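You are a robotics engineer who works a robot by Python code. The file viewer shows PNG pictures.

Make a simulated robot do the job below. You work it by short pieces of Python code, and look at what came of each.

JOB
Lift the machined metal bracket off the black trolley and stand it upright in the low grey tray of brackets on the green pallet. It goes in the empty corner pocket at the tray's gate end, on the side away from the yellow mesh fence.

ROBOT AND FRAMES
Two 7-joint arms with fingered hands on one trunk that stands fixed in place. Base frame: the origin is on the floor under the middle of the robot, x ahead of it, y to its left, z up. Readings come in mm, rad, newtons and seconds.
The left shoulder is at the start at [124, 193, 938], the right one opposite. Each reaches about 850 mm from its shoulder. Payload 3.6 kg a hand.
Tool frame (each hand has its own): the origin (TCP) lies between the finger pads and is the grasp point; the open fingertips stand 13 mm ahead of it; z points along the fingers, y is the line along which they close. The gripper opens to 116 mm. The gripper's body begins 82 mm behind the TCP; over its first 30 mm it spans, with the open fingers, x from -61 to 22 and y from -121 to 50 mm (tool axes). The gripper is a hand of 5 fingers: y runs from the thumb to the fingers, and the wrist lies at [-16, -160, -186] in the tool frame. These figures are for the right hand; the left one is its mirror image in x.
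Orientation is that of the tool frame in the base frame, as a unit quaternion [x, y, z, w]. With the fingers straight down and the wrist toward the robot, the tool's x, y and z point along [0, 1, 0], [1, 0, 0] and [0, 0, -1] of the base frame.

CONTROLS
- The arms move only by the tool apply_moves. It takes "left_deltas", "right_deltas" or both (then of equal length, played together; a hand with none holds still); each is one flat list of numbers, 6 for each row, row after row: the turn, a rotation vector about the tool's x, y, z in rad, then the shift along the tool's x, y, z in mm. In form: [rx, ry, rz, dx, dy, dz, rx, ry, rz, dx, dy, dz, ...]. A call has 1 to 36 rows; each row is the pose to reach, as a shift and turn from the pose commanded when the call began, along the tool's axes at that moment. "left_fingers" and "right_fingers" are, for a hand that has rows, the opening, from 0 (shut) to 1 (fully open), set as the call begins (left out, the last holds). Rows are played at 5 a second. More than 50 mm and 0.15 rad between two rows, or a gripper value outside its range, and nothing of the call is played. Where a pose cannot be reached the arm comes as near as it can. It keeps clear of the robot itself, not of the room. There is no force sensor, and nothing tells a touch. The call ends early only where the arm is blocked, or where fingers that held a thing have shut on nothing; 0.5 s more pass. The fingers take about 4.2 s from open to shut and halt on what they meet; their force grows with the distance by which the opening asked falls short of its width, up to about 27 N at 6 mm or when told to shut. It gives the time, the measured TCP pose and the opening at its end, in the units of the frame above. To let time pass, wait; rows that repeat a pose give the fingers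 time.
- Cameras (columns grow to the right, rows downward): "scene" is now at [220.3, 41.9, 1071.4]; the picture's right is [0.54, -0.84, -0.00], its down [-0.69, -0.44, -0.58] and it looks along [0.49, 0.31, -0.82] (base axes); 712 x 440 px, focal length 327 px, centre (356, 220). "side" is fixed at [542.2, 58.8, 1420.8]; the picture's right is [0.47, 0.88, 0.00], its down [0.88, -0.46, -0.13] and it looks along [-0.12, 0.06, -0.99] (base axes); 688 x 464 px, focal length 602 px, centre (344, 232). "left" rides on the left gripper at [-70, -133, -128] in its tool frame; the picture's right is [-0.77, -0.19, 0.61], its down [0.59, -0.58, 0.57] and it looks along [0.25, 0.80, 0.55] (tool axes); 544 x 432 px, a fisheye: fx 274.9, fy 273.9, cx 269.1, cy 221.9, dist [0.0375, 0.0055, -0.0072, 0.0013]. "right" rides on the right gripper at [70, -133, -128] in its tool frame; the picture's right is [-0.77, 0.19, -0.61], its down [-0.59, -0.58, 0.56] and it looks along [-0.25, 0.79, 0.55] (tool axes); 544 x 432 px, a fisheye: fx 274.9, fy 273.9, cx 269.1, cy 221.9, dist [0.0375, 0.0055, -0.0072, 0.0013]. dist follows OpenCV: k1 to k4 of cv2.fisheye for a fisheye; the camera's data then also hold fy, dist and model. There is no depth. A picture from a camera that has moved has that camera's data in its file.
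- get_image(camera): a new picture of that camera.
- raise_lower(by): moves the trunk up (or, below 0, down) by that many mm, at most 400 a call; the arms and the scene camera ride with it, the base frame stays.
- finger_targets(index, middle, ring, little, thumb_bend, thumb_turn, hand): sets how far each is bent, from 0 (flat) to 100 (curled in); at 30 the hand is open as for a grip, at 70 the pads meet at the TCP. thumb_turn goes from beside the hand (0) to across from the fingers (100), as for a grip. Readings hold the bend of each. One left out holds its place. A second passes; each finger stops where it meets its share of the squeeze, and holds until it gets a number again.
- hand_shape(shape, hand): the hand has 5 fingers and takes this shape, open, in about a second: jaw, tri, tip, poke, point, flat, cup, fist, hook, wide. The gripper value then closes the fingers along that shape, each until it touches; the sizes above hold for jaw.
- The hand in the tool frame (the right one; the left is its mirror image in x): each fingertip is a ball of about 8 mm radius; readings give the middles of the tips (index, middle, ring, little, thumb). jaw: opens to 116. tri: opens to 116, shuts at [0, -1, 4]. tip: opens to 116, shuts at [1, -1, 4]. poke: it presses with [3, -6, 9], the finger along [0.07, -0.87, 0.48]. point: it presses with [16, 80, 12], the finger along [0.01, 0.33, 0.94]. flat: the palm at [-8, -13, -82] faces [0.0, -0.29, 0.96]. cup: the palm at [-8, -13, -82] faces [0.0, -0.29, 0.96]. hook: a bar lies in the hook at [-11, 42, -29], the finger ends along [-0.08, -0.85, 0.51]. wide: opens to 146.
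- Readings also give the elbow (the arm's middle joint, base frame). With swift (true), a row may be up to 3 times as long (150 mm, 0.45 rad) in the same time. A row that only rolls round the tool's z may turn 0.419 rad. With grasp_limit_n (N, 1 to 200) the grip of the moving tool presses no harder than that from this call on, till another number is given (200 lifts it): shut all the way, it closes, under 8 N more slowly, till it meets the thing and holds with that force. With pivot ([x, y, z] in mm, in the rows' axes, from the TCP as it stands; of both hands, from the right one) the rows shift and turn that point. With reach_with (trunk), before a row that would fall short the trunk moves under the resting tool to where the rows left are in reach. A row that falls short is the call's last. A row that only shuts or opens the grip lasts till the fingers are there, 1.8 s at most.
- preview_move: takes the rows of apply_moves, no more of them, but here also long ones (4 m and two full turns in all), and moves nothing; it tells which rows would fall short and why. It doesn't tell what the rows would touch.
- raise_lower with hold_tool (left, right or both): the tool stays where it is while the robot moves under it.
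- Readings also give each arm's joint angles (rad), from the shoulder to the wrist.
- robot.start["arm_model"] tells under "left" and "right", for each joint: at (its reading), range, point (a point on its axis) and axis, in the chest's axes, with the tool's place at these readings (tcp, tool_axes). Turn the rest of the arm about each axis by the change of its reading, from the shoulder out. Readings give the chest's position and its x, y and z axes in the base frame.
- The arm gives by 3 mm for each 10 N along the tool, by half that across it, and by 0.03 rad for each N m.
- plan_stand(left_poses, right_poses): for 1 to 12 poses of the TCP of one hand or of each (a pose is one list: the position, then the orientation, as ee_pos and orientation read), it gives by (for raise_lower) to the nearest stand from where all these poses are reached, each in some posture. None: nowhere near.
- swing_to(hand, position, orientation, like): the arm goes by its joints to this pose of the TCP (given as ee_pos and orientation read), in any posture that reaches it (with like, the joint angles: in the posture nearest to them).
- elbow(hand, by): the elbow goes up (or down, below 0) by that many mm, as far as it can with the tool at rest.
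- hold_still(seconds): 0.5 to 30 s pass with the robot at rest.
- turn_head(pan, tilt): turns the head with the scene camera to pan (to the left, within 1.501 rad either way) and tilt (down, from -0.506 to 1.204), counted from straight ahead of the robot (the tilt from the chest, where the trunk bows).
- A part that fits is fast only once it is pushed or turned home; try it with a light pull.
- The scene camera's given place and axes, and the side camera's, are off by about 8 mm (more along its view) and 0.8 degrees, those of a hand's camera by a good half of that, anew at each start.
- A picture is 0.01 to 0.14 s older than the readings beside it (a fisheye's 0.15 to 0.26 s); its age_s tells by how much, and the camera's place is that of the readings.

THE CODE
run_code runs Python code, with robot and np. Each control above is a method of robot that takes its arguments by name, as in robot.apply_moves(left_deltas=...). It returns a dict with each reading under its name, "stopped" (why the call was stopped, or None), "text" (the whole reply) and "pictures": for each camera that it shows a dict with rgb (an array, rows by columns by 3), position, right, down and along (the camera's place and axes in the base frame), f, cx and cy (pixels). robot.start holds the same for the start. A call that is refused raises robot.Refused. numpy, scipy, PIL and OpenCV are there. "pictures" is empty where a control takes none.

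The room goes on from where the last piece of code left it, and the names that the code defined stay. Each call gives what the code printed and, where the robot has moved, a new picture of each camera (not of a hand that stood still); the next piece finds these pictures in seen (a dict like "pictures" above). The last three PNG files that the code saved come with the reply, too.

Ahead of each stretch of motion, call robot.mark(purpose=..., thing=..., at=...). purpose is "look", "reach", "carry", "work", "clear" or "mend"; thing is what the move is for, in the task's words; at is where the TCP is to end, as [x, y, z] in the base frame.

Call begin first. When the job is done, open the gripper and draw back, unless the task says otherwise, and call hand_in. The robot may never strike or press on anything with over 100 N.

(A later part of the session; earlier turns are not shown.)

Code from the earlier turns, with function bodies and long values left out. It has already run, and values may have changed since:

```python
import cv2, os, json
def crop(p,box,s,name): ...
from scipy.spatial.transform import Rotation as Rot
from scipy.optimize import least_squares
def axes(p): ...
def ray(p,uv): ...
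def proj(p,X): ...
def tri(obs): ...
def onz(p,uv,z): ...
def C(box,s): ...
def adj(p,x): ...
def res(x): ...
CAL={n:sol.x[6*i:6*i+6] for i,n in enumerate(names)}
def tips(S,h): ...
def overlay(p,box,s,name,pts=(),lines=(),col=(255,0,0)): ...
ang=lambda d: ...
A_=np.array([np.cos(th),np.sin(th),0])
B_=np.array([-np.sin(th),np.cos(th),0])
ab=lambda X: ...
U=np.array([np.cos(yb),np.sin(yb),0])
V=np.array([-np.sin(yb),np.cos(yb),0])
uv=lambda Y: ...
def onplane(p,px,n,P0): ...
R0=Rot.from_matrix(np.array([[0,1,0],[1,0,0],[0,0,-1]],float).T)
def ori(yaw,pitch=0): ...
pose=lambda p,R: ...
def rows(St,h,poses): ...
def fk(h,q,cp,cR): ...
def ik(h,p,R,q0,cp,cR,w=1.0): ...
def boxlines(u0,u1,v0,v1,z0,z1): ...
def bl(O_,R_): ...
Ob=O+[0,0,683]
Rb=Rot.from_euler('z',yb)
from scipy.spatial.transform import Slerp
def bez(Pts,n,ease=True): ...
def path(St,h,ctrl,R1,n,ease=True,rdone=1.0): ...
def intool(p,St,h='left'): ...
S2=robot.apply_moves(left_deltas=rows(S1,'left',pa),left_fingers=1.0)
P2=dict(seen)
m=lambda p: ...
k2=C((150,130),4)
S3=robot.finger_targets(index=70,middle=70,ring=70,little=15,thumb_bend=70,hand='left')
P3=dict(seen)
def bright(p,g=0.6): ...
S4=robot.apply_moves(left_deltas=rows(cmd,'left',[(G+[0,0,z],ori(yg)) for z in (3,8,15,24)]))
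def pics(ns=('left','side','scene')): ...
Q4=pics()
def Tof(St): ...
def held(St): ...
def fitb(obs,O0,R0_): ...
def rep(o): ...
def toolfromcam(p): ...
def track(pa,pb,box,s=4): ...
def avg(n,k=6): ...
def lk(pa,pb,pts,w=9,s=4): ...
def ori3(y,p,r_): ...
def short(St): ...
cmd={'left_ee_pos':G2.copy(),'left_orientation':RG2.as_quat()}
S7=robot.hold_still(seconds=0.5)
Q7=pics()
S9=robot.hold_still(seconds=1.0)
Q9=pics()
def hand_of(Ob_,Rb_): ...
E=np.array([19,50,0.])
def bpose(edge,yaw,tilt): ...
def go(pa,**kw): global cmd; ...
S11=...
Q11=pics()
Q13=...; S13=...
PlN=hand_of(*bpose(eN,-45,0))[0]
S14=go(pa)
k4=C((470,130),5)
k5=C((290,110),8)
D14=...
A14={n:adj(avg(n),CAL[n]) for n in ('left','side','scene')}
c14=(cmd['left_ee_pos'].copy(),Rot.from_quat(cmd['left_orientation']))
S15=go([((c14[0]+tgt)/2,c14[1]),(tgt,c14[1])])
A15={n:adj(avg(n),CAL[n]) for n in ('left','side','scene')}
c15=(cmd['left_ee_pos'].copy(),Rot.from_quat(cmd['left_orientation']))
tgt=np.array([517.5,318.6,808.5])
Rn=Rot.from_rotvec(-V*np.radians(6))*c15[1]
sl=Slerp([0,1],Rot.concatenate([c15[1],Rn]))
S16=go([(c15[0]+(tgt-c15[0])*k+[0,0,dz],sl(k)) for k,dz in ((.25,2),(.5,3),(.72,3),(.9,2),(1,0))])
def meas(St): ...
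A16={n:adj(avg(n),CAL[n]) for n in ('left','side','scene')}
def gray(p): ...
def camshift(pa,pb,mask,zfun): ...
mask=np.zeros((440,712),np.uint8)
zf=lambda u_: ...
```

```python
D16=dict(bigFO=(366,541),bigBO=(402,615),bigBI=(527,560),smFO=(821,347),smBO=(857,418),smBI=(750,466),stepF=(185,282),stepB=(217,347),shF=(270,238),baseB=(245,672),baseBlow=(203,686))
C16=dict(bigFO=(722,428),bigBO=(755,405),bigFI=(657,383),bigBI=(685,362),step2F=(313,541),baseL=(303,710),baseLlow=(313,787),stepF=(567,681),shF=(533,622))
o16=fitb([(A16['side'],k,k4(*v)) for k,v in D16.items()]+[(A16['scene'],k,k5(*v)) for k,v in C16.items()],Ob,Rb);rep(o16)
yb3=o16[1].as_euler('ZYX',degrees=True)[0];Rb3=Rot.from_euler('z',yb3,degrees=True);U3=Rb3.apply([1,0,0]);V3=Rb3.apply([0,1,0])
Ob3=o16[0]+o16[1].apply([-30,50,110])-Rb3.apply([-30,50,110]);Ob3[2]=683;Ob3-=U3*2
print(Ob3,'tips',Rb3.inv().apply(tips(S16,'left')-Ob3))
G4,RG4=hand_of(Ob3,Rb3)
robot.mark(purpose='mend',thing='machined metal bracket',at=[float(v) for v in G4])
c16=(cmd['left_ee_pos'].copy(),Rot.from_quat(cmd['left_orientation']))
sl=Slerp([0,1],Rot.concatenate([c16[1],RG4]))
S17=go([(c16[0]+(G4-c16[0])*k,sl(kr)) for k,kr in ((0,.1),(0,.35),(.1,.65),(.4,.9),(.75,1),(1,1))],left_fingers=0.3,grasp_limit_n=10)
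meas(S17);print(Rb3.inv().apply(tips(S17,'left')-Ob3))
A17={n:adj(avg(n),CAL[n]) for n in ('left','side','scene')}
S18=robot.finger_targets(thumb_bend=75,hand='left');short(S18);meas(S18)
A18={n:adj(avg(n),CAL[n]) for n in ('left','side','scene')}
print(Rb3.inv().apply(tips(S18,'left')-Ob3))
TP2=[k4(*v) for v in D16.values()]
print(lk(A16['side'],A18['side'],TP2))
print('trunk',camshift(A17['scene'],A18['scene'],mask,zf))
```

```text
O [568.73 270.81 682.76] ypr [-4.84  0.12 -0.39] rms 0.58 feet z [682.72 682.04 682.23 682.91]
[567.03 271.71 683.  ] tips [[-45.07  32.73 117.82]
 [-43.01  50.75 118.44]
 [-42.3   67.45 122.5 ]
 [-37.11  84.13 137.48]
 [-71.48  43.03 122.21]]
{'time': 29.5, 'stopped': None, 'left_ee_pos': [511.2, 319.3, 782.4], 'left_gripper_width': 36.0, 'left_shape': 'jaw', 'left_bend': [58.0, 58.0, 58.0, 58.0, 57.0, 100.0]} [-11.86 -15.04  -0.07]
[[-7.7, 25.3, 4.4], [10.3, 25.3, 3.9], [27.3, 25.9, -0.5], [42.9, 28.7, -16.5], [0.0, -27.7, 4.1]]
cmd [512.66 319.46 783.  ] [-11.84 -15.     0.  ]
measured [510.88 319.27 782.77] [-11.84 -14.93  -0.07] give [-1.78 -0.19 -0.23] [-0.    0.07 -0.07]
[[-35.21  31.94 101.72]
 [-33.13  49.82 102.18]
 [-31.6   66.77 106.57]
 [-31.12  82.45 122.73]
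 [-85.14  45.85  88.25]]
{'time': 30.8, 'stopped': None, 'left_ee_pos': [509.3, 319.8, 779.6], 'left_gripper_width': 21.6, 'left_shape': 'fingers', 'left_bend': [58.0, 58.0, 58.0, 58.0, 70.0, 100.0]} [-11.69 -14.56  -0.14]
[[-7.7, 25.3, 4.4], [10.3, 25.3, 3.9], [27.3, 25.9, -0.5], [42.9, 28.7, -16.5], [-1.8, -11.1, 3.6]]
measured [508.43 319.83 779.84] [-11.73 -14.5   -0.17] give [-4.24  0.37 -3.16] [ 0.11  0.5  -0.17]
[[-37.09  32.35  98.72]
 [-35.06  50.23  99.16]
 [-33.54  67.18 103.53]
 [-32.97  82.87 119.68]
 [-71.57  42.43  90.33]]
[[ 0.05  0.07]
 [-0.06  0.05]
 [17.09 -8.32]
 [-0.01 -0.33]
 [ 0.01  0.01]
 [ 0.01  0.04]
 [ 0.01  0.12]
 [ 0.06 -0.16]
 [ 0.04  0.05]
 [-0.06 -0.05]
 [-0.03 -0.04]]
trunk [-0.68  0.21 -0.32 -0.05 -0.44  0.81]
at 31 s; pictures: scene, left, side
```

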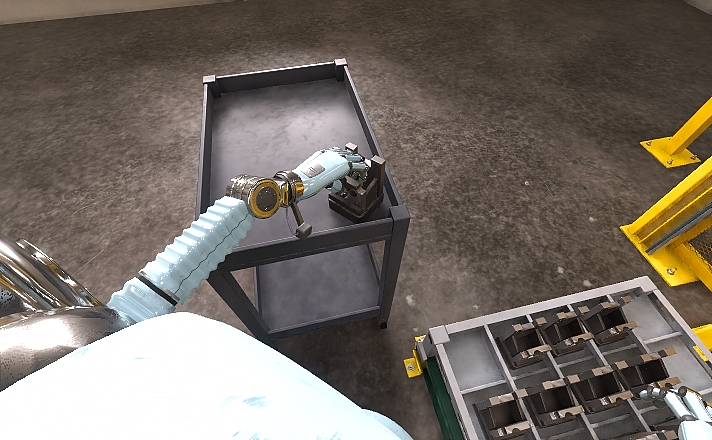

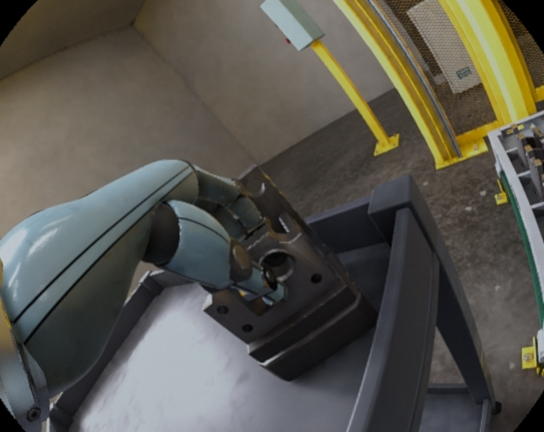

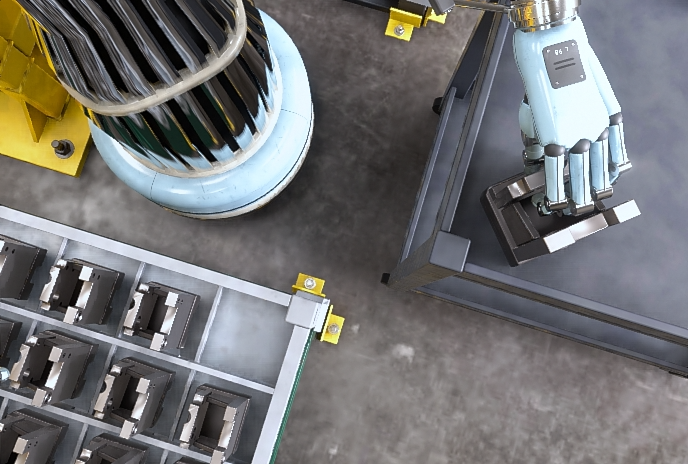

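```python
S19=go([(G4,RG4)],grasp_limit_n=200);meas(S19)
A19={n:adj(avg(n),CAL[n]) for n in ('left','side','scene')}
print('trunk',camshift(A17['scene'],A19['scene'],mask,zf))
S20=robot.finger_targets(thumb_bend=90,hand='left');short(S20);meas(S20)
A20={n:adj(avg(n),CAL[n]) for n in ('left','side','scene')}
print(Rb3.inv().apply(tips(S20,'left')-Ob3))
print(lk(A16['side'],A20['side'],TP2))
print('trunk',camshift(A17['scene'],A20['scene'],mask,zf),'S17 vs free',camshift(Q11['scene'],A17['scene'],mask,zf))
im=np.hstack([bright(p['left'])['rgb'][180:350,150:330] for p in (A17,A18,A20)])
crop({'rgb':im},(0,0,540,170),3,'a.png')
```

```text
{'time': 31.5, 'stopped': None, 'left_ee_pos': [508.8, 319.8, 779.3], 'left_gripper_width': 20.7, 'left_shape': 'fingers', 'left_bend': [58.0, 58.0, 58.0, 58.0, 61.0, 100.0]} [-11.76 -14.55  -0.14]
[[-7.7, 25.3, 4.4], [10.3, 25.3, 3.9], [27.3, 25.9, -0.5], [42.9, 28.7, -16.5], [-1.7, -9.9, 2.7]]
cmd [512.66 319.46 783.  ] [-11.84 -15.     0.  ]
measured [508.06 319.79 779.63] [-11.79 -14.45  -0.16] give [-4.6   0.33 -3.37] [ 0.05  0.55 -0.16]
trunk [-0.92  0.34 -0.3  -0.15 -0.66  0.66]
{'time': 32.3, 'stopped': None, 'left_ee_pos': [509.3, 319.8, 779.7], 'left_gripper_width': 21.1, 'left_shape': 'fingers', 'left_bend': [58.0, 58.0, 58.0, 58.0, 70.0, 100.0]} [-11.76 -14.55  -0.14]
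[[-7.7, 25.3, 4.4], [10.3, 25.3, 3.9], [27.3, 25.9, -0.5], [42.9, 28.7, -16.5], [-2.3, -11.4, 4.6]]
measured [508.69 319.81 780.22] [-11.77 -14.48  -0.16] give [-3.98  0.35 -2.78] [ 0.06  0.52 -0.16]
[[-37.11  32.31  98.81]
 [-35.05  50.2   99.26]
 [-33.51  67.15 103.63]
 [-32.91  82.83 119.78]
 [-71.67  41.95  89.39]]
[[-0.01 -0.07]
 [-0.04 -0.01]
 [15.75 -7.52]
 [-0.03 -0.33]
 [ 0.01  0.02]
 [ 0.02  0.07]
 [ 0.05  0.14]
 [ 0.01 -0.1 ]
 [ 0.02  0.05]
 [-0.05 -0.04]
 [-0.04 -0.02]]
trunk [-0.46  0.14  0.07 -0.16 -0.41 -0.24] S17 vs free [-0.29  0.36  0.81 -0.13  0.03 -0.02]
at 32 s; pictures: scene, side, a.png
```

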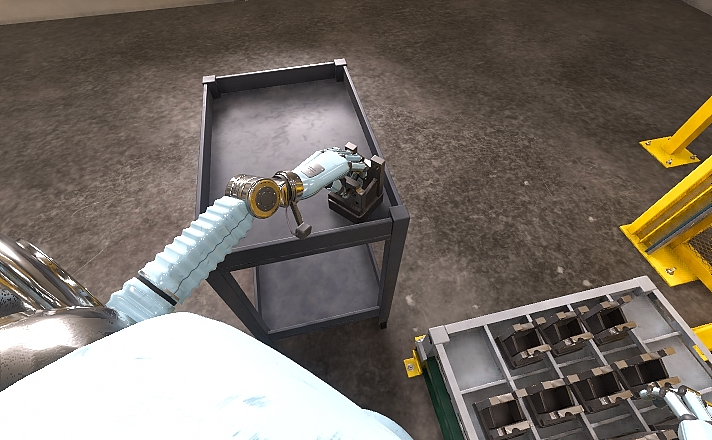

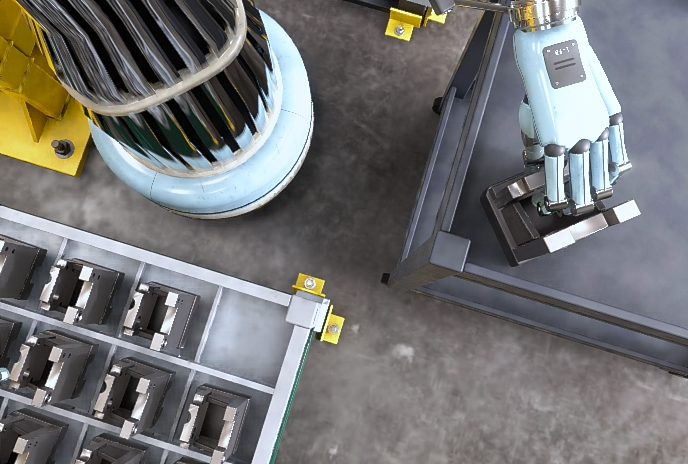

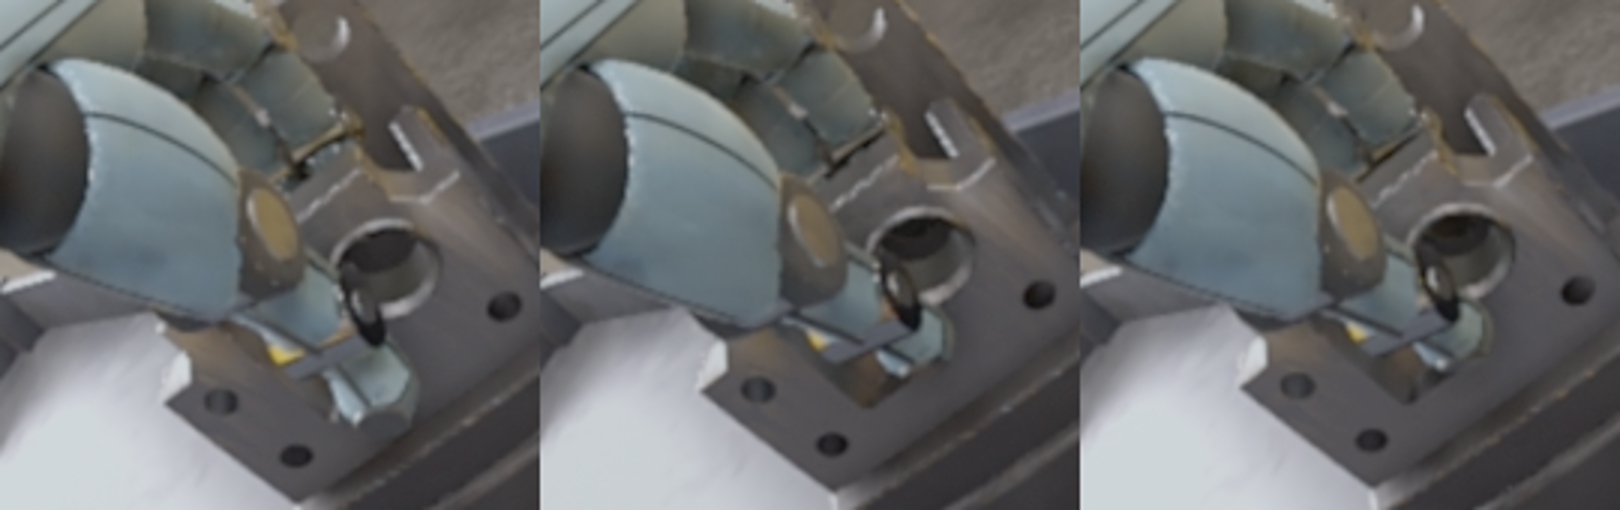

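```python
def snap(): return {n:adj(avg(n,4),CAL[n]) for n in ('left','side','scene')}
HP=[(548,32),(566,58),(546,62),(563,28),(530,10)]
def state(St,ref=None):
    A=snap(); meas(St); print('  thumb',St['left_fingertips'][4],St['left_bend'],'t',St['time'],'hand px',lk(A17['side'],A['side'],HP,w=15).mean(0),'trunk',camshift(A17['scene'],A['scene'],mask,zf)[3:]); return A
for A in (A18,A19,A20): print(lk(A17['side'],A['side'],HP,w=15).mean(0))
S21=robot.apply_moves(left_deltas=[0.]*6,grasp_limit_n=3);A21=state(S21)
S22=robot.finger_targets(thumb_bend=61,hand='left');A22=state(S22)
S23=robot.finger_targets(thumb_bend=80,hand='left');A23=state(S23)
print(S21['text'][-700:])
```

```text
[-0.97 -1.08]
[-1.07 -1.13]
[-0.75 -1.25]
measured [508.73 319.81 780.32] [-11.77 -14.51  -0.13] give [-3.94  0.35 -2.68] [ 0.07  0.49 -0.13]
  thumb [-2.3, -11.4, 4.6] [58.0, 58.0, 58.0, 58.0, 70.0, 100.0] t 32.6 hand px [-0.74 -1.29] trunk [-0.14 -0.37 -0.13]
measured [511.22 317.79 782.81] [-11.75 -14.8   -0.12] give [-1.44 -1.67 -0.19] [ 0.09  0.2  -0.12]
  thumb [-0.6, -15.6, 5.2] [58.0, 58.0, 58.0, 58.0, 69.0, 100.0] t 33.5 hand px [-0.14  1.06] trunk [-0.12  0.16 -0.85]
measured [510.7  318.64 781.76] [-11.78 -14.78  -0.12] give [-1.97 -0.82 -1.24] [ 0.05  0.22 -0.12]
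  thumb [-2.1, -13.6, 3.8] [58.0, 58.0, 58.0, 58.0, 61.0, 100.0] t 34.6 hand px [ 0.02 -0.12] trunk [ 0.06 -0.23  0.42]
left_elbow: [27.5, 360.0, 938.6]
right_ee_pos: [354.5, -317.2, 739.9]
right_orientation: [0.707, 0.707, 0.001, 0.001]
right_gripper_width: 115.9
right_shape: jaw
right_bend: [30.0, 30.0, 30.0, 30.0, 30.0, 98.0]
right_fingertips: [[8.5, 65.9, 5.0], [-9.9, 66.3, 5.3], [-27.6, 65.6, -0.6], [-43.5, 66.2, -20.1], [0.1, -66.6, 4.8]]
right_joint angles: [-0.457, 0.592, 0.003, 2.089, 0.37, -0.663, 0.237]
right_elbow: [-87.0, -361.7, 974.4]
left joints allow a turn about the tool's z of: [1.745, -0.524]
trunk travel left (down, up): [-397.0, 365.0]
chest position: [23.1, 1.1, 1204.1]
chest axes: [[0.9968, -0.0001, -0.0804], [0.0, 1.0, -0.0002], [0.0804, 0.0002, 0.9968]]
head pan, tilt: [0.567, 0.956]
at 35 s; pictures: scene, side
```

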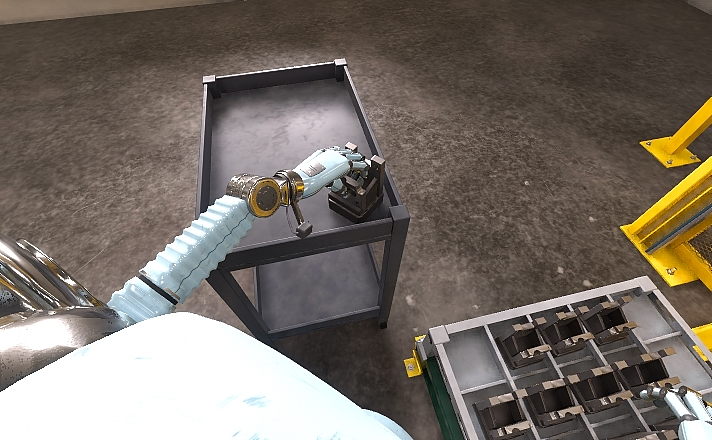

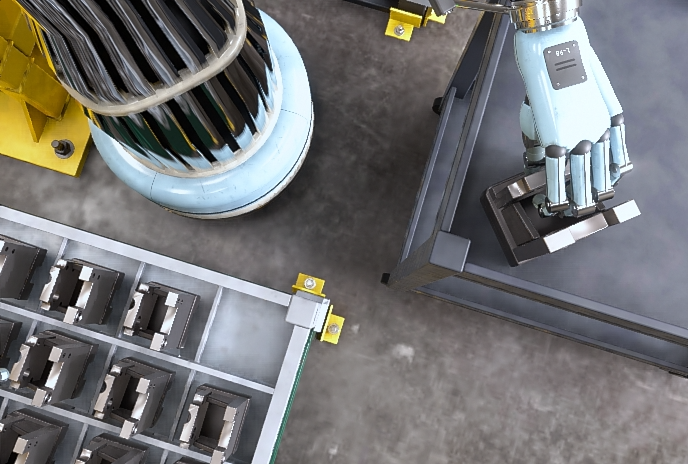

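```python
LP=[k2(500,672),k2(472,607),k2(368,582),k2(385,245),k2(487,385),k2(678,609),k2(400,809)]
prev=None;AA=[]
for lim in (4,8,14,20,200):
    St=robot.apply_moves(left_deltas=[0.]*6*(6 if lim==4 else 2),left_fingers=0.0,grasp_limit_n=lim)
    A=snap();AA.append(A);print('LIM',lim,St['time'],St['left_gripper_width'],St['left_fingertips']);meas(St)
    if prev is not None: print(lk(prev['left'],A['left'],LP,w=13).round(2).tolist())
    prev=A
S24=St
im=np.hstack([bright(p['left'])['rgb'][170:340,150:330] for p in (AA[0],AA[2],AA[4])])
crop({'rgb':im},(0,0,540,170),3,'a.png')
```

```text
LIM 4 37.0 12.0 [[-9.0, 15.7, 5.3], [8.9, 13.1, 5.5], [27.3, 13.5, 0.5], [44.3, 13.8, -16.9], [0.4, -17.7, 2.8]]
measured [513.48 317.97 782.82] [-11.81 -14.97  -0.14] give [ 0.82 -1.5  -0.18] [ 0.02  0.03 -0.14]
LIM 8 37.6 12.0 [[-8.0, 15.0, 5.3], [9.8, 13.2, 4.2], [27.3, 13.5, 0.5], [44.3, 13.8, -16.9], [-0.6, -16.3, 3.2]]
measured [513.26 317.77 782.71] [-11.81 -14.96  -0.2 ] give [ 0.6  -1.69 -0.29] [ 0.03  0.04 -0.2 ]
[[-0.2199999988079071, -0.12999999523162842], [-0.15000000596046448, -0.8600000143051147], [0.009999999776482582, -0.4000000059604645], [-0.5799999833106995, 0.05999999865889549], [-0.3100000023841858, 1.2899999618530273], [-0.12999999523162842, 0.05999999865889549], [-0.009999999776482582, 0.029999999329447746]]
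LIM 14 38.1 11.7 [[-8.4, 14.0, 4.7], [10.8, 13.0, 4.3], [27.1, 12.1, 0.3], [44.3, 13.8, -16.9], [-0.6, -16.3, 3.2]]
measured [513.39 317.75 782.58] [-11.8 -14.9  -0.2] give [ 0.73 -1.71 -0.42] [ 0.03  0.1  -0.2 ]
[[-0.20000000298023224, -0.27000001072883606], [0.09000000357627869, 0.3499999940395355], [-0.09000000357627869, -0.4399999976158142], [0.20999999344348907, -0.15000000596046448], [0.3400000035762787, -0.11999999731779099], [-0.09000000357627869, -0.05999999865889549], [-0.10000000149011612, -0.029999999329447746]]
LIM 20 38.7 10.9 [[-9.4, 13.6, 5.0], [9.5, 11.2, 4.4], [27.1, 12.1, 0.3], [44.3, 13.8, -16.9], [0.1, -15.2, 2.5]]
measured [513.32 318.32 782.06] [-11.79 -14.79  -0.16] give [ 0.66 -1.14 -0.94] [ 0.04  0.21 -0.16]
[[-0.6899999976158142, -1.4700000286102295], [-0.7300000190734863, -1.3700000047683716], [-0.28999999165534973, -0.009999999776482582], [0.8899999856948853, -0.5199999809265137], [0.9100000262260437, -0.47999998927116394], [-0.3499999940395355, -0.05000000074505806], [-0.23999999463558197, -0.07000000029802322]]
LIM 200 39.2 10.6 [[-9.4, 13.6, 5.0], [9.0, 12.4, 4.6], [27.1, 12.1, 0.3], [44.3, 13.8, -16.9], [0.1, -15.2, 2.5]]
measured [513.56 318.34 782.28] [-11.82 -14.72  -0.18] give [ 0.9  -1.12 -0.72] [ 0.02  0.28 -0.18]
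[[0.009999999776482582, -0.6100000143051147], [0.14000000059604645, -0.8100000023841858], [0.09000000357627869, -1.9600000381469727], [0.6000000238418579, -0.20999999344348907], [0.46000000834465027, -0.25], [0.5199999809265137, 0.03999999910593033], [0.3700000047683716, 0.05000000074505806]]
at 39 s; pictures: scene, left, side, a.png
```

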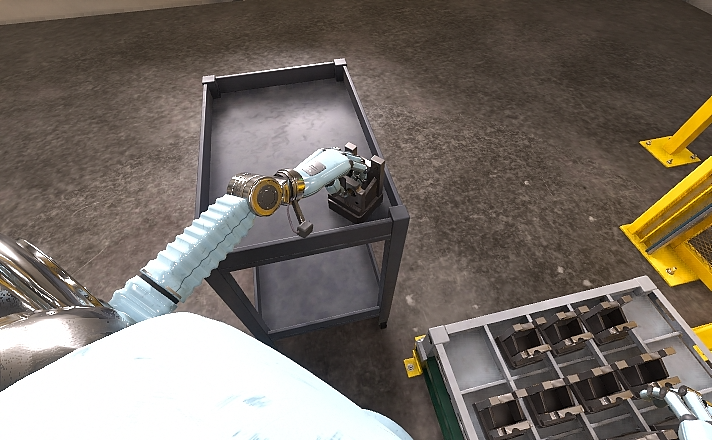

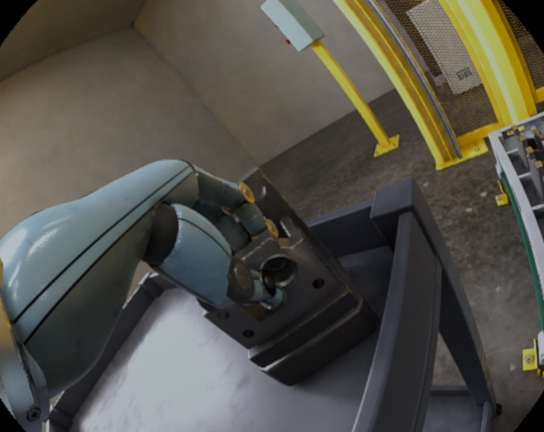

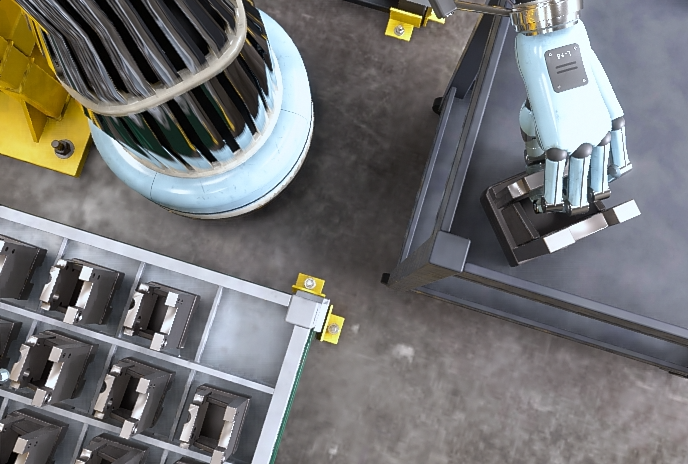

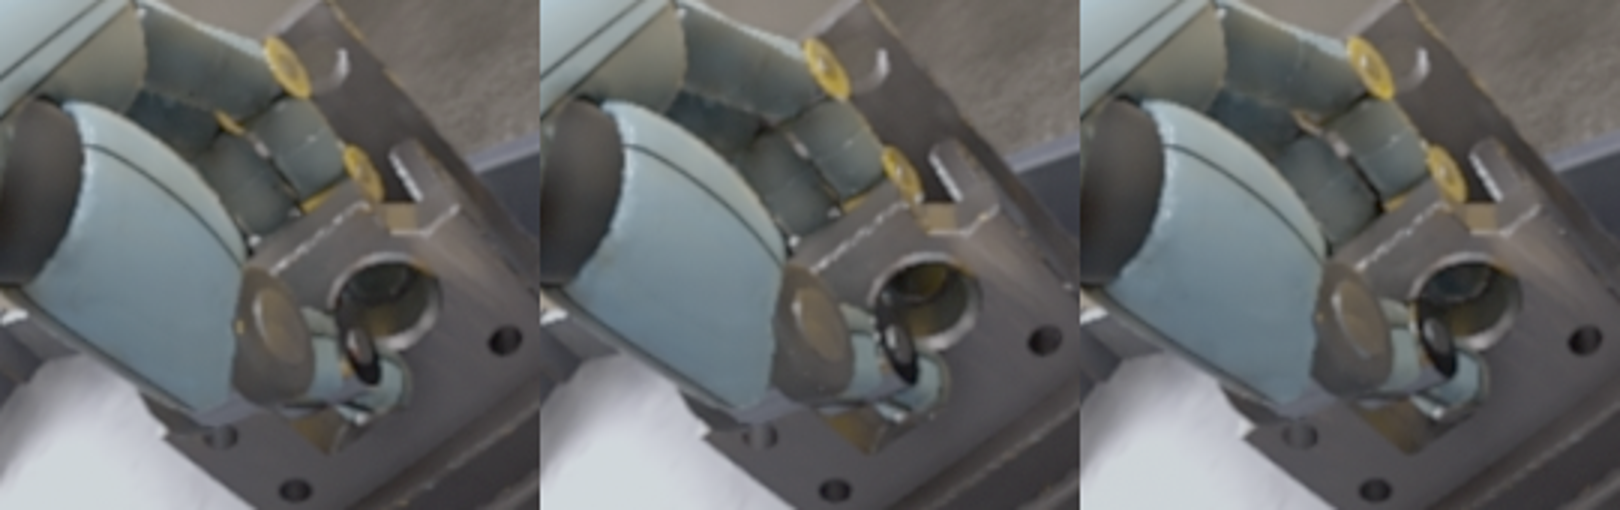

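```python
S25=robot.hold_still(seconds=1.5);short(S25);meas(S25);A25=snap()
for n,A in list(zip((4,8,14,20,200),AA))+[('now',A25),('S13',Q13),('S14',A14),('S15',A15),('S16',A16)]:
    print(n,np.round(lk(AA[0]['left'],A['left'],LP[:5],w=11).astype(float),2).tolist())
im=np.hstack([bright(p['left'])['rgb'][170:330,170:310] for p in (AA[0],Q13,A25)])
crop({'rgb':im},(0,0,420,160),3.8,'a.png')
```

```text
{'time': 40.7, 'stopped': None, 'left_ee_pos': [514.0, 318.9, 782.5], 'left_gripper_width': 10.6, 'left_shape': 'jaw', 'left_bend': [66.0, 67.0, 68.0, 69.0, 65.0, 100.0]} [-11.86 -14.88  -0.09]
[[-9.4, 13.6, 5.0], [10.4, 12.5, 4.5], [27.1, 12.1, 0.3], [44.5, 13.3, -16.6], [0.1, -15.2, 2.5]]
measured [513.63 318.29 782.27] [-11.87 -14.75  -0.1 ] give [ 0.96 -1.17 -0.73] [-0.04  0.25 -0.1 ]
4 [[0.0, 0.0], [0.0, 0.0], [0.0, 0.0], [0.0, 0.0], [0.0, 0.0]]
8 [[-0.3, 0.04], [-0.2, -0.92], [-0.03, -0.6], [-0.94, -0.41], [-0.85, 0.41]]
14 [[-0.5, -0.34], [-0.23, -1.19], [-0.18, -0.88], [-0.01, 0.28], [-0.08, 0.83]]
20 [[-1.18, -1.83], [-0.94, -2.4], [-0.35, -1.15], [1.05, 0.29], [1.04, 0.7]]
200 [[-1.14, -2.55], [-0.72, -3.34], [-0.33, -2.97], [1.78, 0.1], [1.51, 0.6]]
now [[-1.17, -3.29], [-0.82, -4.17], [-0.23, -2.5], [1.48, -0.55], [1.7, 0.3]]
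S13 [[-1.47, -3.29], [-0.94, -3.86], [-0.1, -4.84], [1.5, -0.29], [1.2, -0.82]]
S14 [[-1.08, -2.53], [10.71, 5.89], [1.59, 2.91], [-3.01, 5.6], [0.23, 4.62]]
S15 [[-0.46, -1.99], [-0.14, -4.01], [0.94, 2.16], [-2.26, -1.43], [-0.46, 4.14]]
S16 [[-0.53, -1.79], [-5.06, -33.84], [1.11, 2.57], [-16.15, -12.88], [-0.63, 5.83]]
at 41 s; pictures: scene, side, a.png
```

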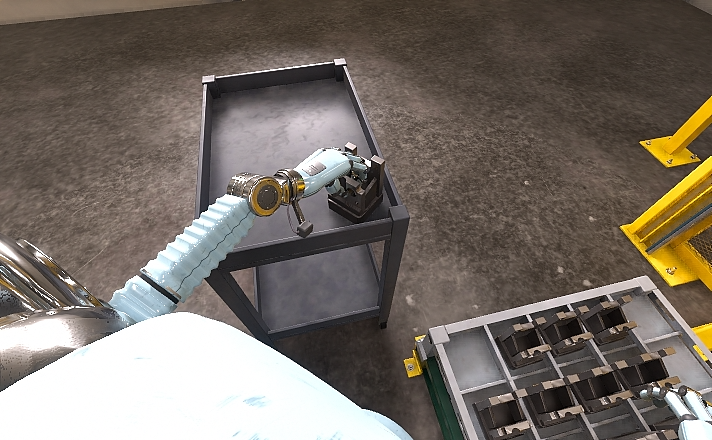

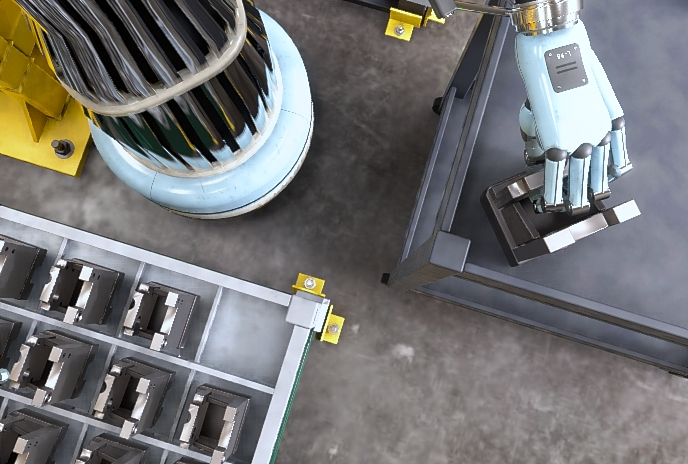

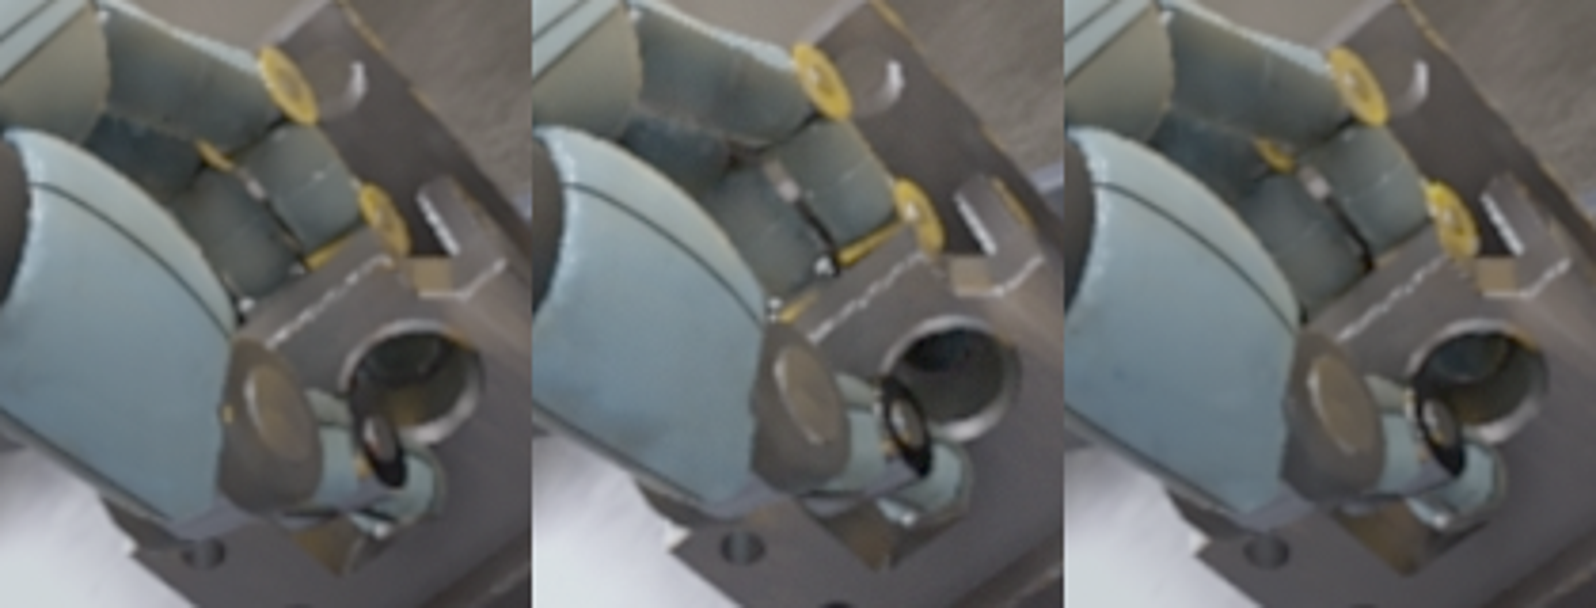

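```python
robot.mark(purpose='carry',thing='machined metal bracket',at=[float(v) for v in PlN])
BP=[k2(678,609),k2(400,809),k2(300,737),k2(450,950)]
bp0=np.array(BP)+lk(Q13['left'],A25['left'],BP,w=11)
Xh=[onplane(A25['left'],p,U3,Ob3+U3*(-65.7)) for p in bp0[:3]]
dz=np.array([proj(A25['left'],x-[0,0,1])-proj(A25['left'],x) for x in Xh]);print(dz)
LOG=[]
for z in (3,6,9,12,15,18):
    St=robot.apply_moves(left_deltas=rows(cmd,'left',[(G4+[0,0,z],RG4)]));cmd={'left_ee_pos':G4+[0,0,z],'left_orientation':RG4.as_quat()}
    A=snap();LOG.append((St,A));print('z',z,St['time'],St['left_gripper_width'],St['left_fingertips']);meas(St)
    d=lk(A25['left'],A['left'],bp0[:3],w=11);slip=(d*dz).sum(1)/(dz*dz).sum(1)
    mv=lk(A25['side'],A['side'],[TP2[i] for i in (0,4,6,10)]).astype(float)
    print('  slip',slip,'bracket px',mv.round(2).tolist(),'fingers',np.round(lk(A25['left'],A['left'],LP[:5],w=11).astype(float),1).tolist(),'trunk',camshift(A25['scene'],A['scene'],mask,zf)[3:])
    if np.median(slip)>3: break
```

```text
[[0.77 0.82]
 [0.88 0.67]
 [0.97 0.77]]
z 3 41.1 10.5 [[-9.4, 13.6, 5.0], [10.4, 12.5, 4.5], [27.1, 12.1, 0.3], [44.0, 12.9, -15.8], [0.1, -15.2, 2.5]]
measured [513.47 318.07 782.4 ] [-11.78 -14.51  -0.21] give [ 0.81 -1.39 -3.6 ] [ 0.06  0.49 -0.21]
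  slip [-0.02  0.01 -0.02] bracket px [[0.0, 0.01], [0.0, -0.0], [-0.02, -0.02], [-0.01, 0.0]] fingers [[0.1, 0.0], [-0.0, -0.0], [-0.2, -0.3], [-0.0, -0.0], [-0.0, -0.0]] trunk [-0.08  0.17  0.05]
z 6 41.5 10.3 [[-9.4, 13.6, 5.0], [10.4, 12.5, 4.5], [27.1, 12.1, 0.3], [44.0, 12.9, -15.8], [0.1, -15.2, 2.5]]
measured [513.02 318.18 783.07] [-11.83 -14.34  -0.29] give [ 0.36 -1.28 -5.93] [ 0.01  0.66 -0.29]
  slip [0.35 0.19 0.1 ] bracket px [[0.01, -0.0], [0.01, -0.01], [-0.02, -0.03], [-0.04, -0.02]] fingers [[-0.0, 0.2], [-0.1, -0.1], [-0.0, 0.1], [-0.1, 0.0], [0.1, 0.0]] trunk [-0.27  0.54  0.04]
z 9 42.1 10.0 [[-9.4, 13.6, 5.0], [9.0, 11.9, 4.6], [26.9, 11.5, -0.4], [44.0, 12.9, -15.8], [0.1, -15.2, 2.5]]
measured [512.99 317.55 783.01] [-11.8  -14.16  -0.31] give [ 0.33 -1.91 -8.99] [ 0.03  0.84 -0.31]
  slip [0.9  0.73 0.36] bracket px [[-0.0, -0.03], [0.0, -0.01], [-0.02, -0.04], [-0.03, -0.02]] fingers [[-0.2, 0.3], [-0.1, -0.1], [-0.0, 0.1], [-0.1, 0.0], [0.0, -0.2]] trunk [-0.33  0.76 -0.09]
z 12 42.8 9.3 [[-10.1, 13.9, 4.7], [8.6, 12.0, 4.9], [27.5, 11.9, 0.1], [44.0, 12.9, -15.8], [0.1, -15.2, 2.5]]
measured [511.49 318.08 783.94] [-11.77 -13.9   -0.36] give [ -1.17  -1.38 -11.06] [ 0.07  1.1  -0.36]
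  slip [1.82 1.33 1.24] bracket px [[-0.94, -1.69], [-0.94, -1.15], [-0.63, -1.52], [-1.09, -1.42]] fingers [[-0.0, 0.9], [0.0, 0.6], [-0.0, 0.9], [0.9, 0.2], [0.3, -0.4]] trunk [-0.6   0.98  0.23]
z 15 43.3 9.1 [[-10.1, 13.9, 4.7], [10.1, 12.6, 4.4], [27.5, 11.9, 0.1], [44.0, 12.9, -15.8], [0.1, -15.2, 2.5]]
measured [511.13 318.03 786.4 ] [-11.84 -13.76  -0.41] give [ -1.54  -1.43 -11.6 ] [-0.01  1.24 -0.41]
  slip [2.1  1.85 2.1 ] bracket px [[-0.95, -1.7], [-0.94, -1.15], [-0.63, -1.53], [-1.09, -1.41]] fingers [[-0.3, -0.4], [0.0, -0.3], [0.7, 0.9], [1.4, 0.5], [0.2, -1.0]] trunk [-0.67  0.91  0.4 ]
z 18 43.8 9.0 [[-10.1, 13.9, 4.7], [10.1, 12.6, 4.4], [27.5, 11.9, 0.1], [44.0, 12.9, -15.8], [0.1, -15.2, 2.5]]
measured [511.31 318.   789.18] [-11.84 -13.77  -0.39] give [ -1.35  -1.47 -11.82] [-0.    1.23 -0.39]
  slip [4.44 3.96 4.  ] bracket px [[-0.93, -1.74], [-0.94, -1.16], [-0.62, -1.49], [-1.08, -1.4]] fingers [[-0.3, -0.3], [0.0, -0.3], [0.5, 0.6], [1.1, 0.6], [0.7, -0.3]] trunk [-0.67  0.79  0.35]
at 44 s; pictures: scene, left, side
```

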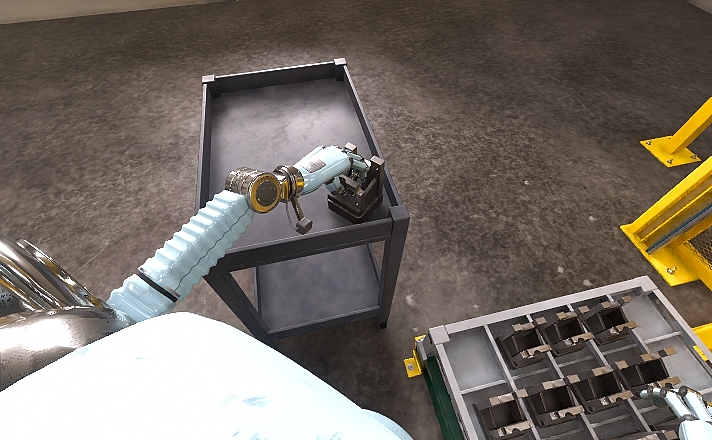

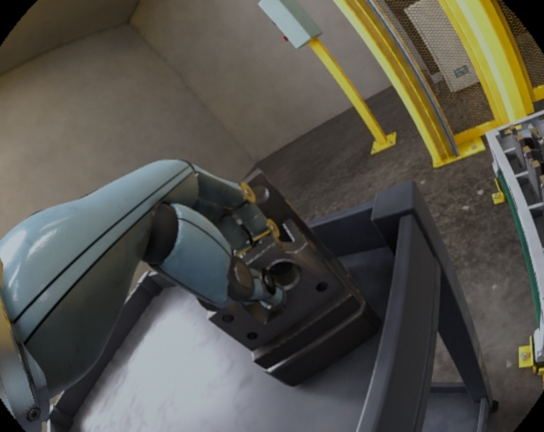

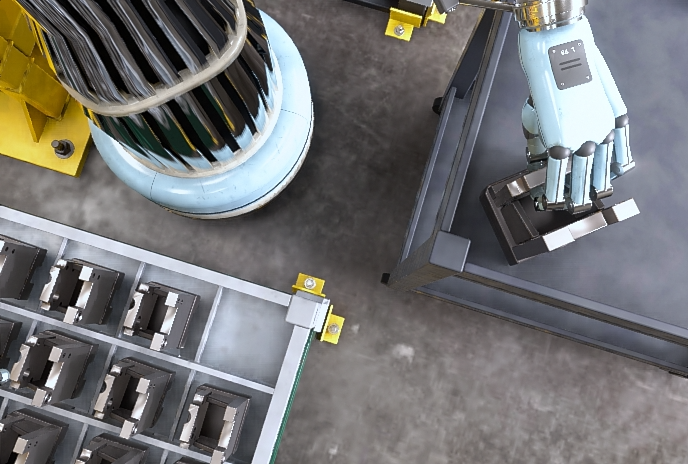

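```python
def logit(St):
    A=snap();LOG.append((St,A));print(St['time'],St['left_gripper_width'],St['left_fingertips']);meas(St)
    d=lk(A25['left'],A['left'],bp0[:3],w=11);slip=(d*dz).sum(1)/(dz*dz).sum(1)
    mv=lk(A25['side'],A['side'],[TP2[i] for i in (0,4,6,10)]).astype(float)
    print('  slip',slip,'bracket px',mv.round(2).tolist(),'fingers',np.round(lk(A25['left'],A['left'],LP[:5],w=11).astype(float),1).tolist(),'trunk',camshift(A25['scene'],A['scene'],mask,zf)[3:],[A[n]['age_s'] for n in A]);return A
S26=robot.hold_still(seconds=2.0);A26=logit(S26)
print(S26['text'])
im=np.hstack([bright(p['left'])['rgb'][160:400,170:390] for p in (A25,A26)])
crop({'rgb':im},(0,0,440,240),3.6,'a.png')
for St,A in [(S25,A25)]+LOG: print(St['left_joint angles'],St['left_elbow'])
```

```text
45.8 9.0 [[-10.1, 13.9, 4.7], [10.1, 12.6, 4.4], [27.5, 11.9, 0.1], [44.0, 12.9, -15.8], [0.1, -15.2, 2.5]]
measured [511.37 318.11 789.2 ] [-11.85 -13.76  -0.35] give [ -1.29  -1.36 -11.8 ] [-0.02  1.24 -0.35]
  slip [6.65 6.2  5.7 ] bracket px [[-0.93, -1.72], [-0.95, -1.17], [-0.63, -1.5], [-1.09, -1.42]] fingers [[-0.4, -0.4], [0.1, -0.3], [0.9, 1.2], [1.1, 0.4], [0.8, -0.4]] trunk [-0.68  0.86  0.12] [0.2, 0.027, 0.033]
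time: 45.8
left_ee_pos: [512.2, 318.4, 788.9]
left_orientation: [0.771, 0.625, 0.073, 0.095]
left_gripper_width: 9.0
left_shape: jaw
left_bend: [66.0, 67.0, 68.0, 69.0, 66.0, 100.0]
left_fingertips: [[-10.1, 13.9, 4.7], [10.1, 12.6, 4.4], [27.5, 11.9, 0.1], [44.0, 12.9, -15.8], [0.1, -15.2, 2.5]]
left_joint angles: [-0.07, 0.562, 0.091, 1.761, 0.902, -0.585, -0.372]
left_elbow: [28.3, 361.7, 937.8]
right_ee_pos: [355.8, -317.2, 740.5]
right_orientation: [0.707, 0.707, 0.0, 0.001]
right_gripper_width: 115.9
right_shape: jaw
right_bend: [30.0, 30.0, 30.0, 30.0, 30.0, 98.0]
right_fingertips: [[8.5, 65.9, 5.0], [-9.9, 66.3, 5.3], [-27.6, 65.6, -0.6], [-43.5, 66.2, -20.1], [0.1, -66.6, 4.8]]
right_joint angles: [-0.457, 0.593, 0.005, 2.089, 0.372, -0.663, 0.239]
right_elbow: [-89.3, -359.3, 975.7]
trunk travel left (down, up): [-397.0, 365.0]
chest position: [25.0, -0.2, 1204.2]
chest axes: [[0.9966, -0.0002, -0.0826], [0.0001, 1.0, -0.0008], [0.0826, 0.0007, 0.9966]]
head pan, tilt: [0.567, 0.956]
[-0.068, 0.559, 0.075, 1.728, 0.932, -0.539, -0.412] [32.8, 359.5, 936.7]
[-0.068, 0.559, 0.077, 1.731, 0.927, -0.546, -0.405] [32.8, 359.5, 936.7]
[-0.068, 0.559, 0.079, 1.735, 0.922, -0.553, -0.4] [32.8, 359.5, 936.7]
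[-0.068, 0.559, 0.08, 1.737, 0.918, -0.559, -0.394] [32.8, 359.5, 936.7]
[-0.072, 0.559, 0.084, 1.747, 0.913, -0.569, -0.387] [27.4, 361.3, 936.8]
[-0.07, 0.56, 0.087, 1.754, 0.908, -0.578, -0.379] [28.5, 359.2, 941.7]
[-0.07, 0.562, 0.091, 1.761, 0.904, -0.585, -0.372] [28.3, 361.7, 937.8]
[-0.07, 0.562, 0.091, 1.761, 0.902, -0.585, -0.372] [28.3, 361.7, 937.8]
at 46 s; pictures: scene, side, a.png
```

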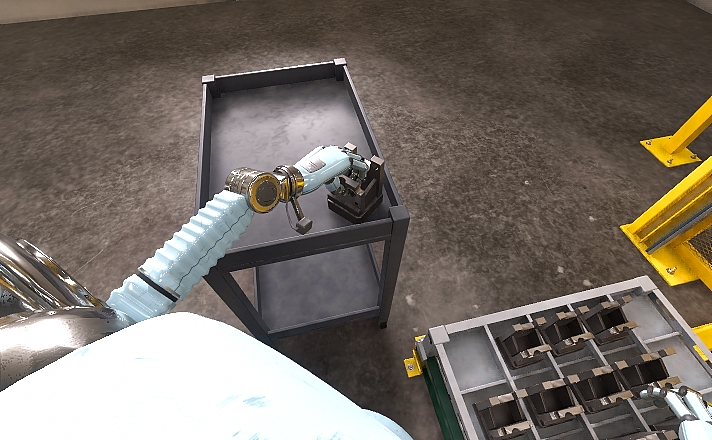

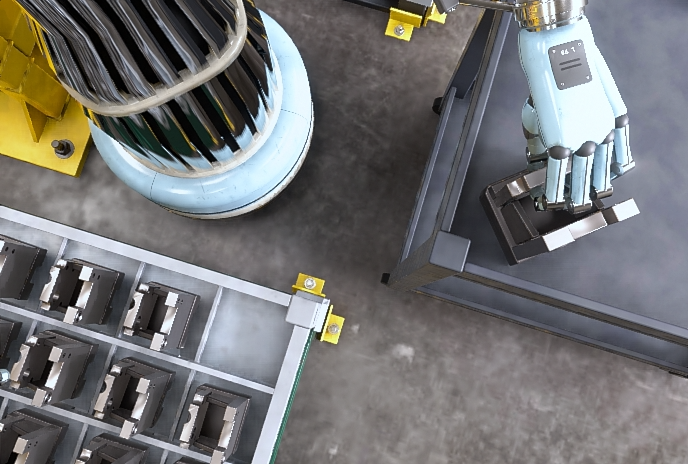

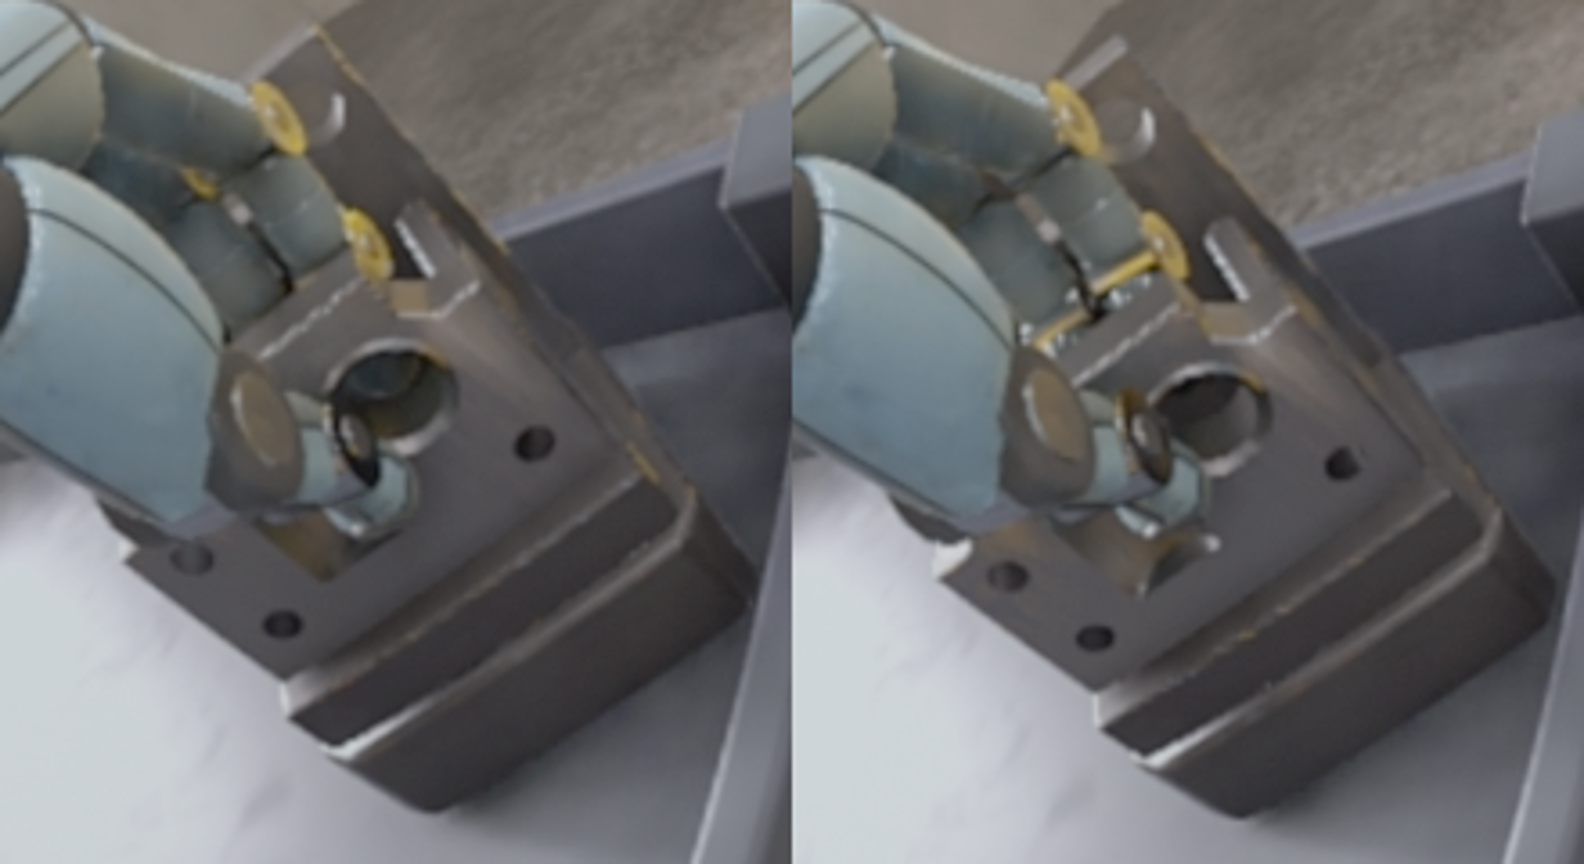

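```python
Ob4=Ob3-U3*1.9+U3*0.6;yb4=yb3+0.3;Rb4=Rot.from_euler('z',yb4,degrees=True)
print('tips',Rb4.inv().apply(tips(S26,'left')-Ob4))
def hand2(bp,alpha,h=75.,v=44.,yo=-5):
    return bp[0]+bp[1].apply([-58.2,v,h]),bp[1]*ori3(yo,-alpha,0)
e4=Ob4+Rb4.apply(E);e5=A_*612+B_*(-110)+[0,0,683]
eP=A_*262+B_*(-403)+[0,0,257]
ps=[hand2((Ob4,Rb4),15),hand2(bpose(e5,-25,0),10),hand2(bpose(e5,-25,30),6),hand2(bpose(e5,-25,56),6),hand2(bpose(e5+[0,0,110],-25,56),6),hand2(bpose(eP+[0,0,540],-45,56),6)]
print(robot.preview_move(left_deltas=rows(cmd,'left',ps))['text'])
q=np.array(S26['left_joint angles']);cp=np.array(S26['chest position']);cR=np.array(S26['chest axes']).T
for p,R in ps:
    q,e=ik('left',p,R,q,cp,cR);print(p,q,round(e,2),fk('left',q,cp,cR)[2][[3,5]].round().tolist())
pp=[pose(*hand2(bpose(eP+B_*db+[0,0,dz_],-45,t),al)) for db,dz_,t,al in ((0,200,56,6),(0,0,56,6),(-22,0,40,30),(-58,0,25,33),(-77,0,0,6),(-77,70,0,12))]
print([robot.plan_stand(left_poses=[p])['by'] for p in pp],robot.plan_stand(left_poses=pp)['by'])
```

```text
tips [[-43.87  30.29 104.7 ]
 [-42.57  50.49 104.56]
 [-42.    67.99 108.46]
 [-42.64  84.81 124.04]
 [-71.09  44.1   99.86]]
every row is in reach
left fingertips at the last pose, as now bent (base frame): [[475.0, -130.0, 890.0], [489.0, -115.0, 890.0], [505.0, -106.0, 892.0], [526.0, -104.0, 900.0], [472.0, -109.0, 912.0]]
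[511.2  320.28 758.  ] [-0.07  0.52  0.06  1.67  0.9  -0.47 -0.43] 0.0 [[27.0, 349.0, 931.0], [314.0, 370.0, 897.0]]
[438.03 382.16 758.  ] [-0.11  0.61  0.32  1.5   1.55 -0.95 -1.2 ] 0.01 [[17.0, 380.0, 953.0], [282.0, 491.0, 914.0]]
[481.39 361.94 786.55] [ 0.31  0.78  0.02  1.49  1.01 -1.38 -0.48] 0.01 [[145.0, 406.0, 994.0], [433.0, 420.0, 1021.0]]
[525.22 341.5  788.94] [ 0.84  0.64 -0.28  0.87  0.79 -1.64 -0.48] 0.01 [[287.0, 336.0, 1048.0], [576.0, 353.0, 1030.0]]
[525.22 341.5  898.94] [ 0.9   0.74 -0.22  1.08  0.85 -1.91 -0.38] 0.0 [[293.0, 357.0, 1080.0], [576.0, 353.0, 1140.0]]
[ 479.42 -117.39  902.94] [ 1.25 -0.1  -0.52  0.9   0.68 -1.87  0.04] 0.01 [[331.0, 79.0, 1091.0], [531.0, -124.0, 1144.0]]
[-300.0, None, -300.0, -300.0, -300.0, -300.0] None
at 46 s; pictures: scene, side
```

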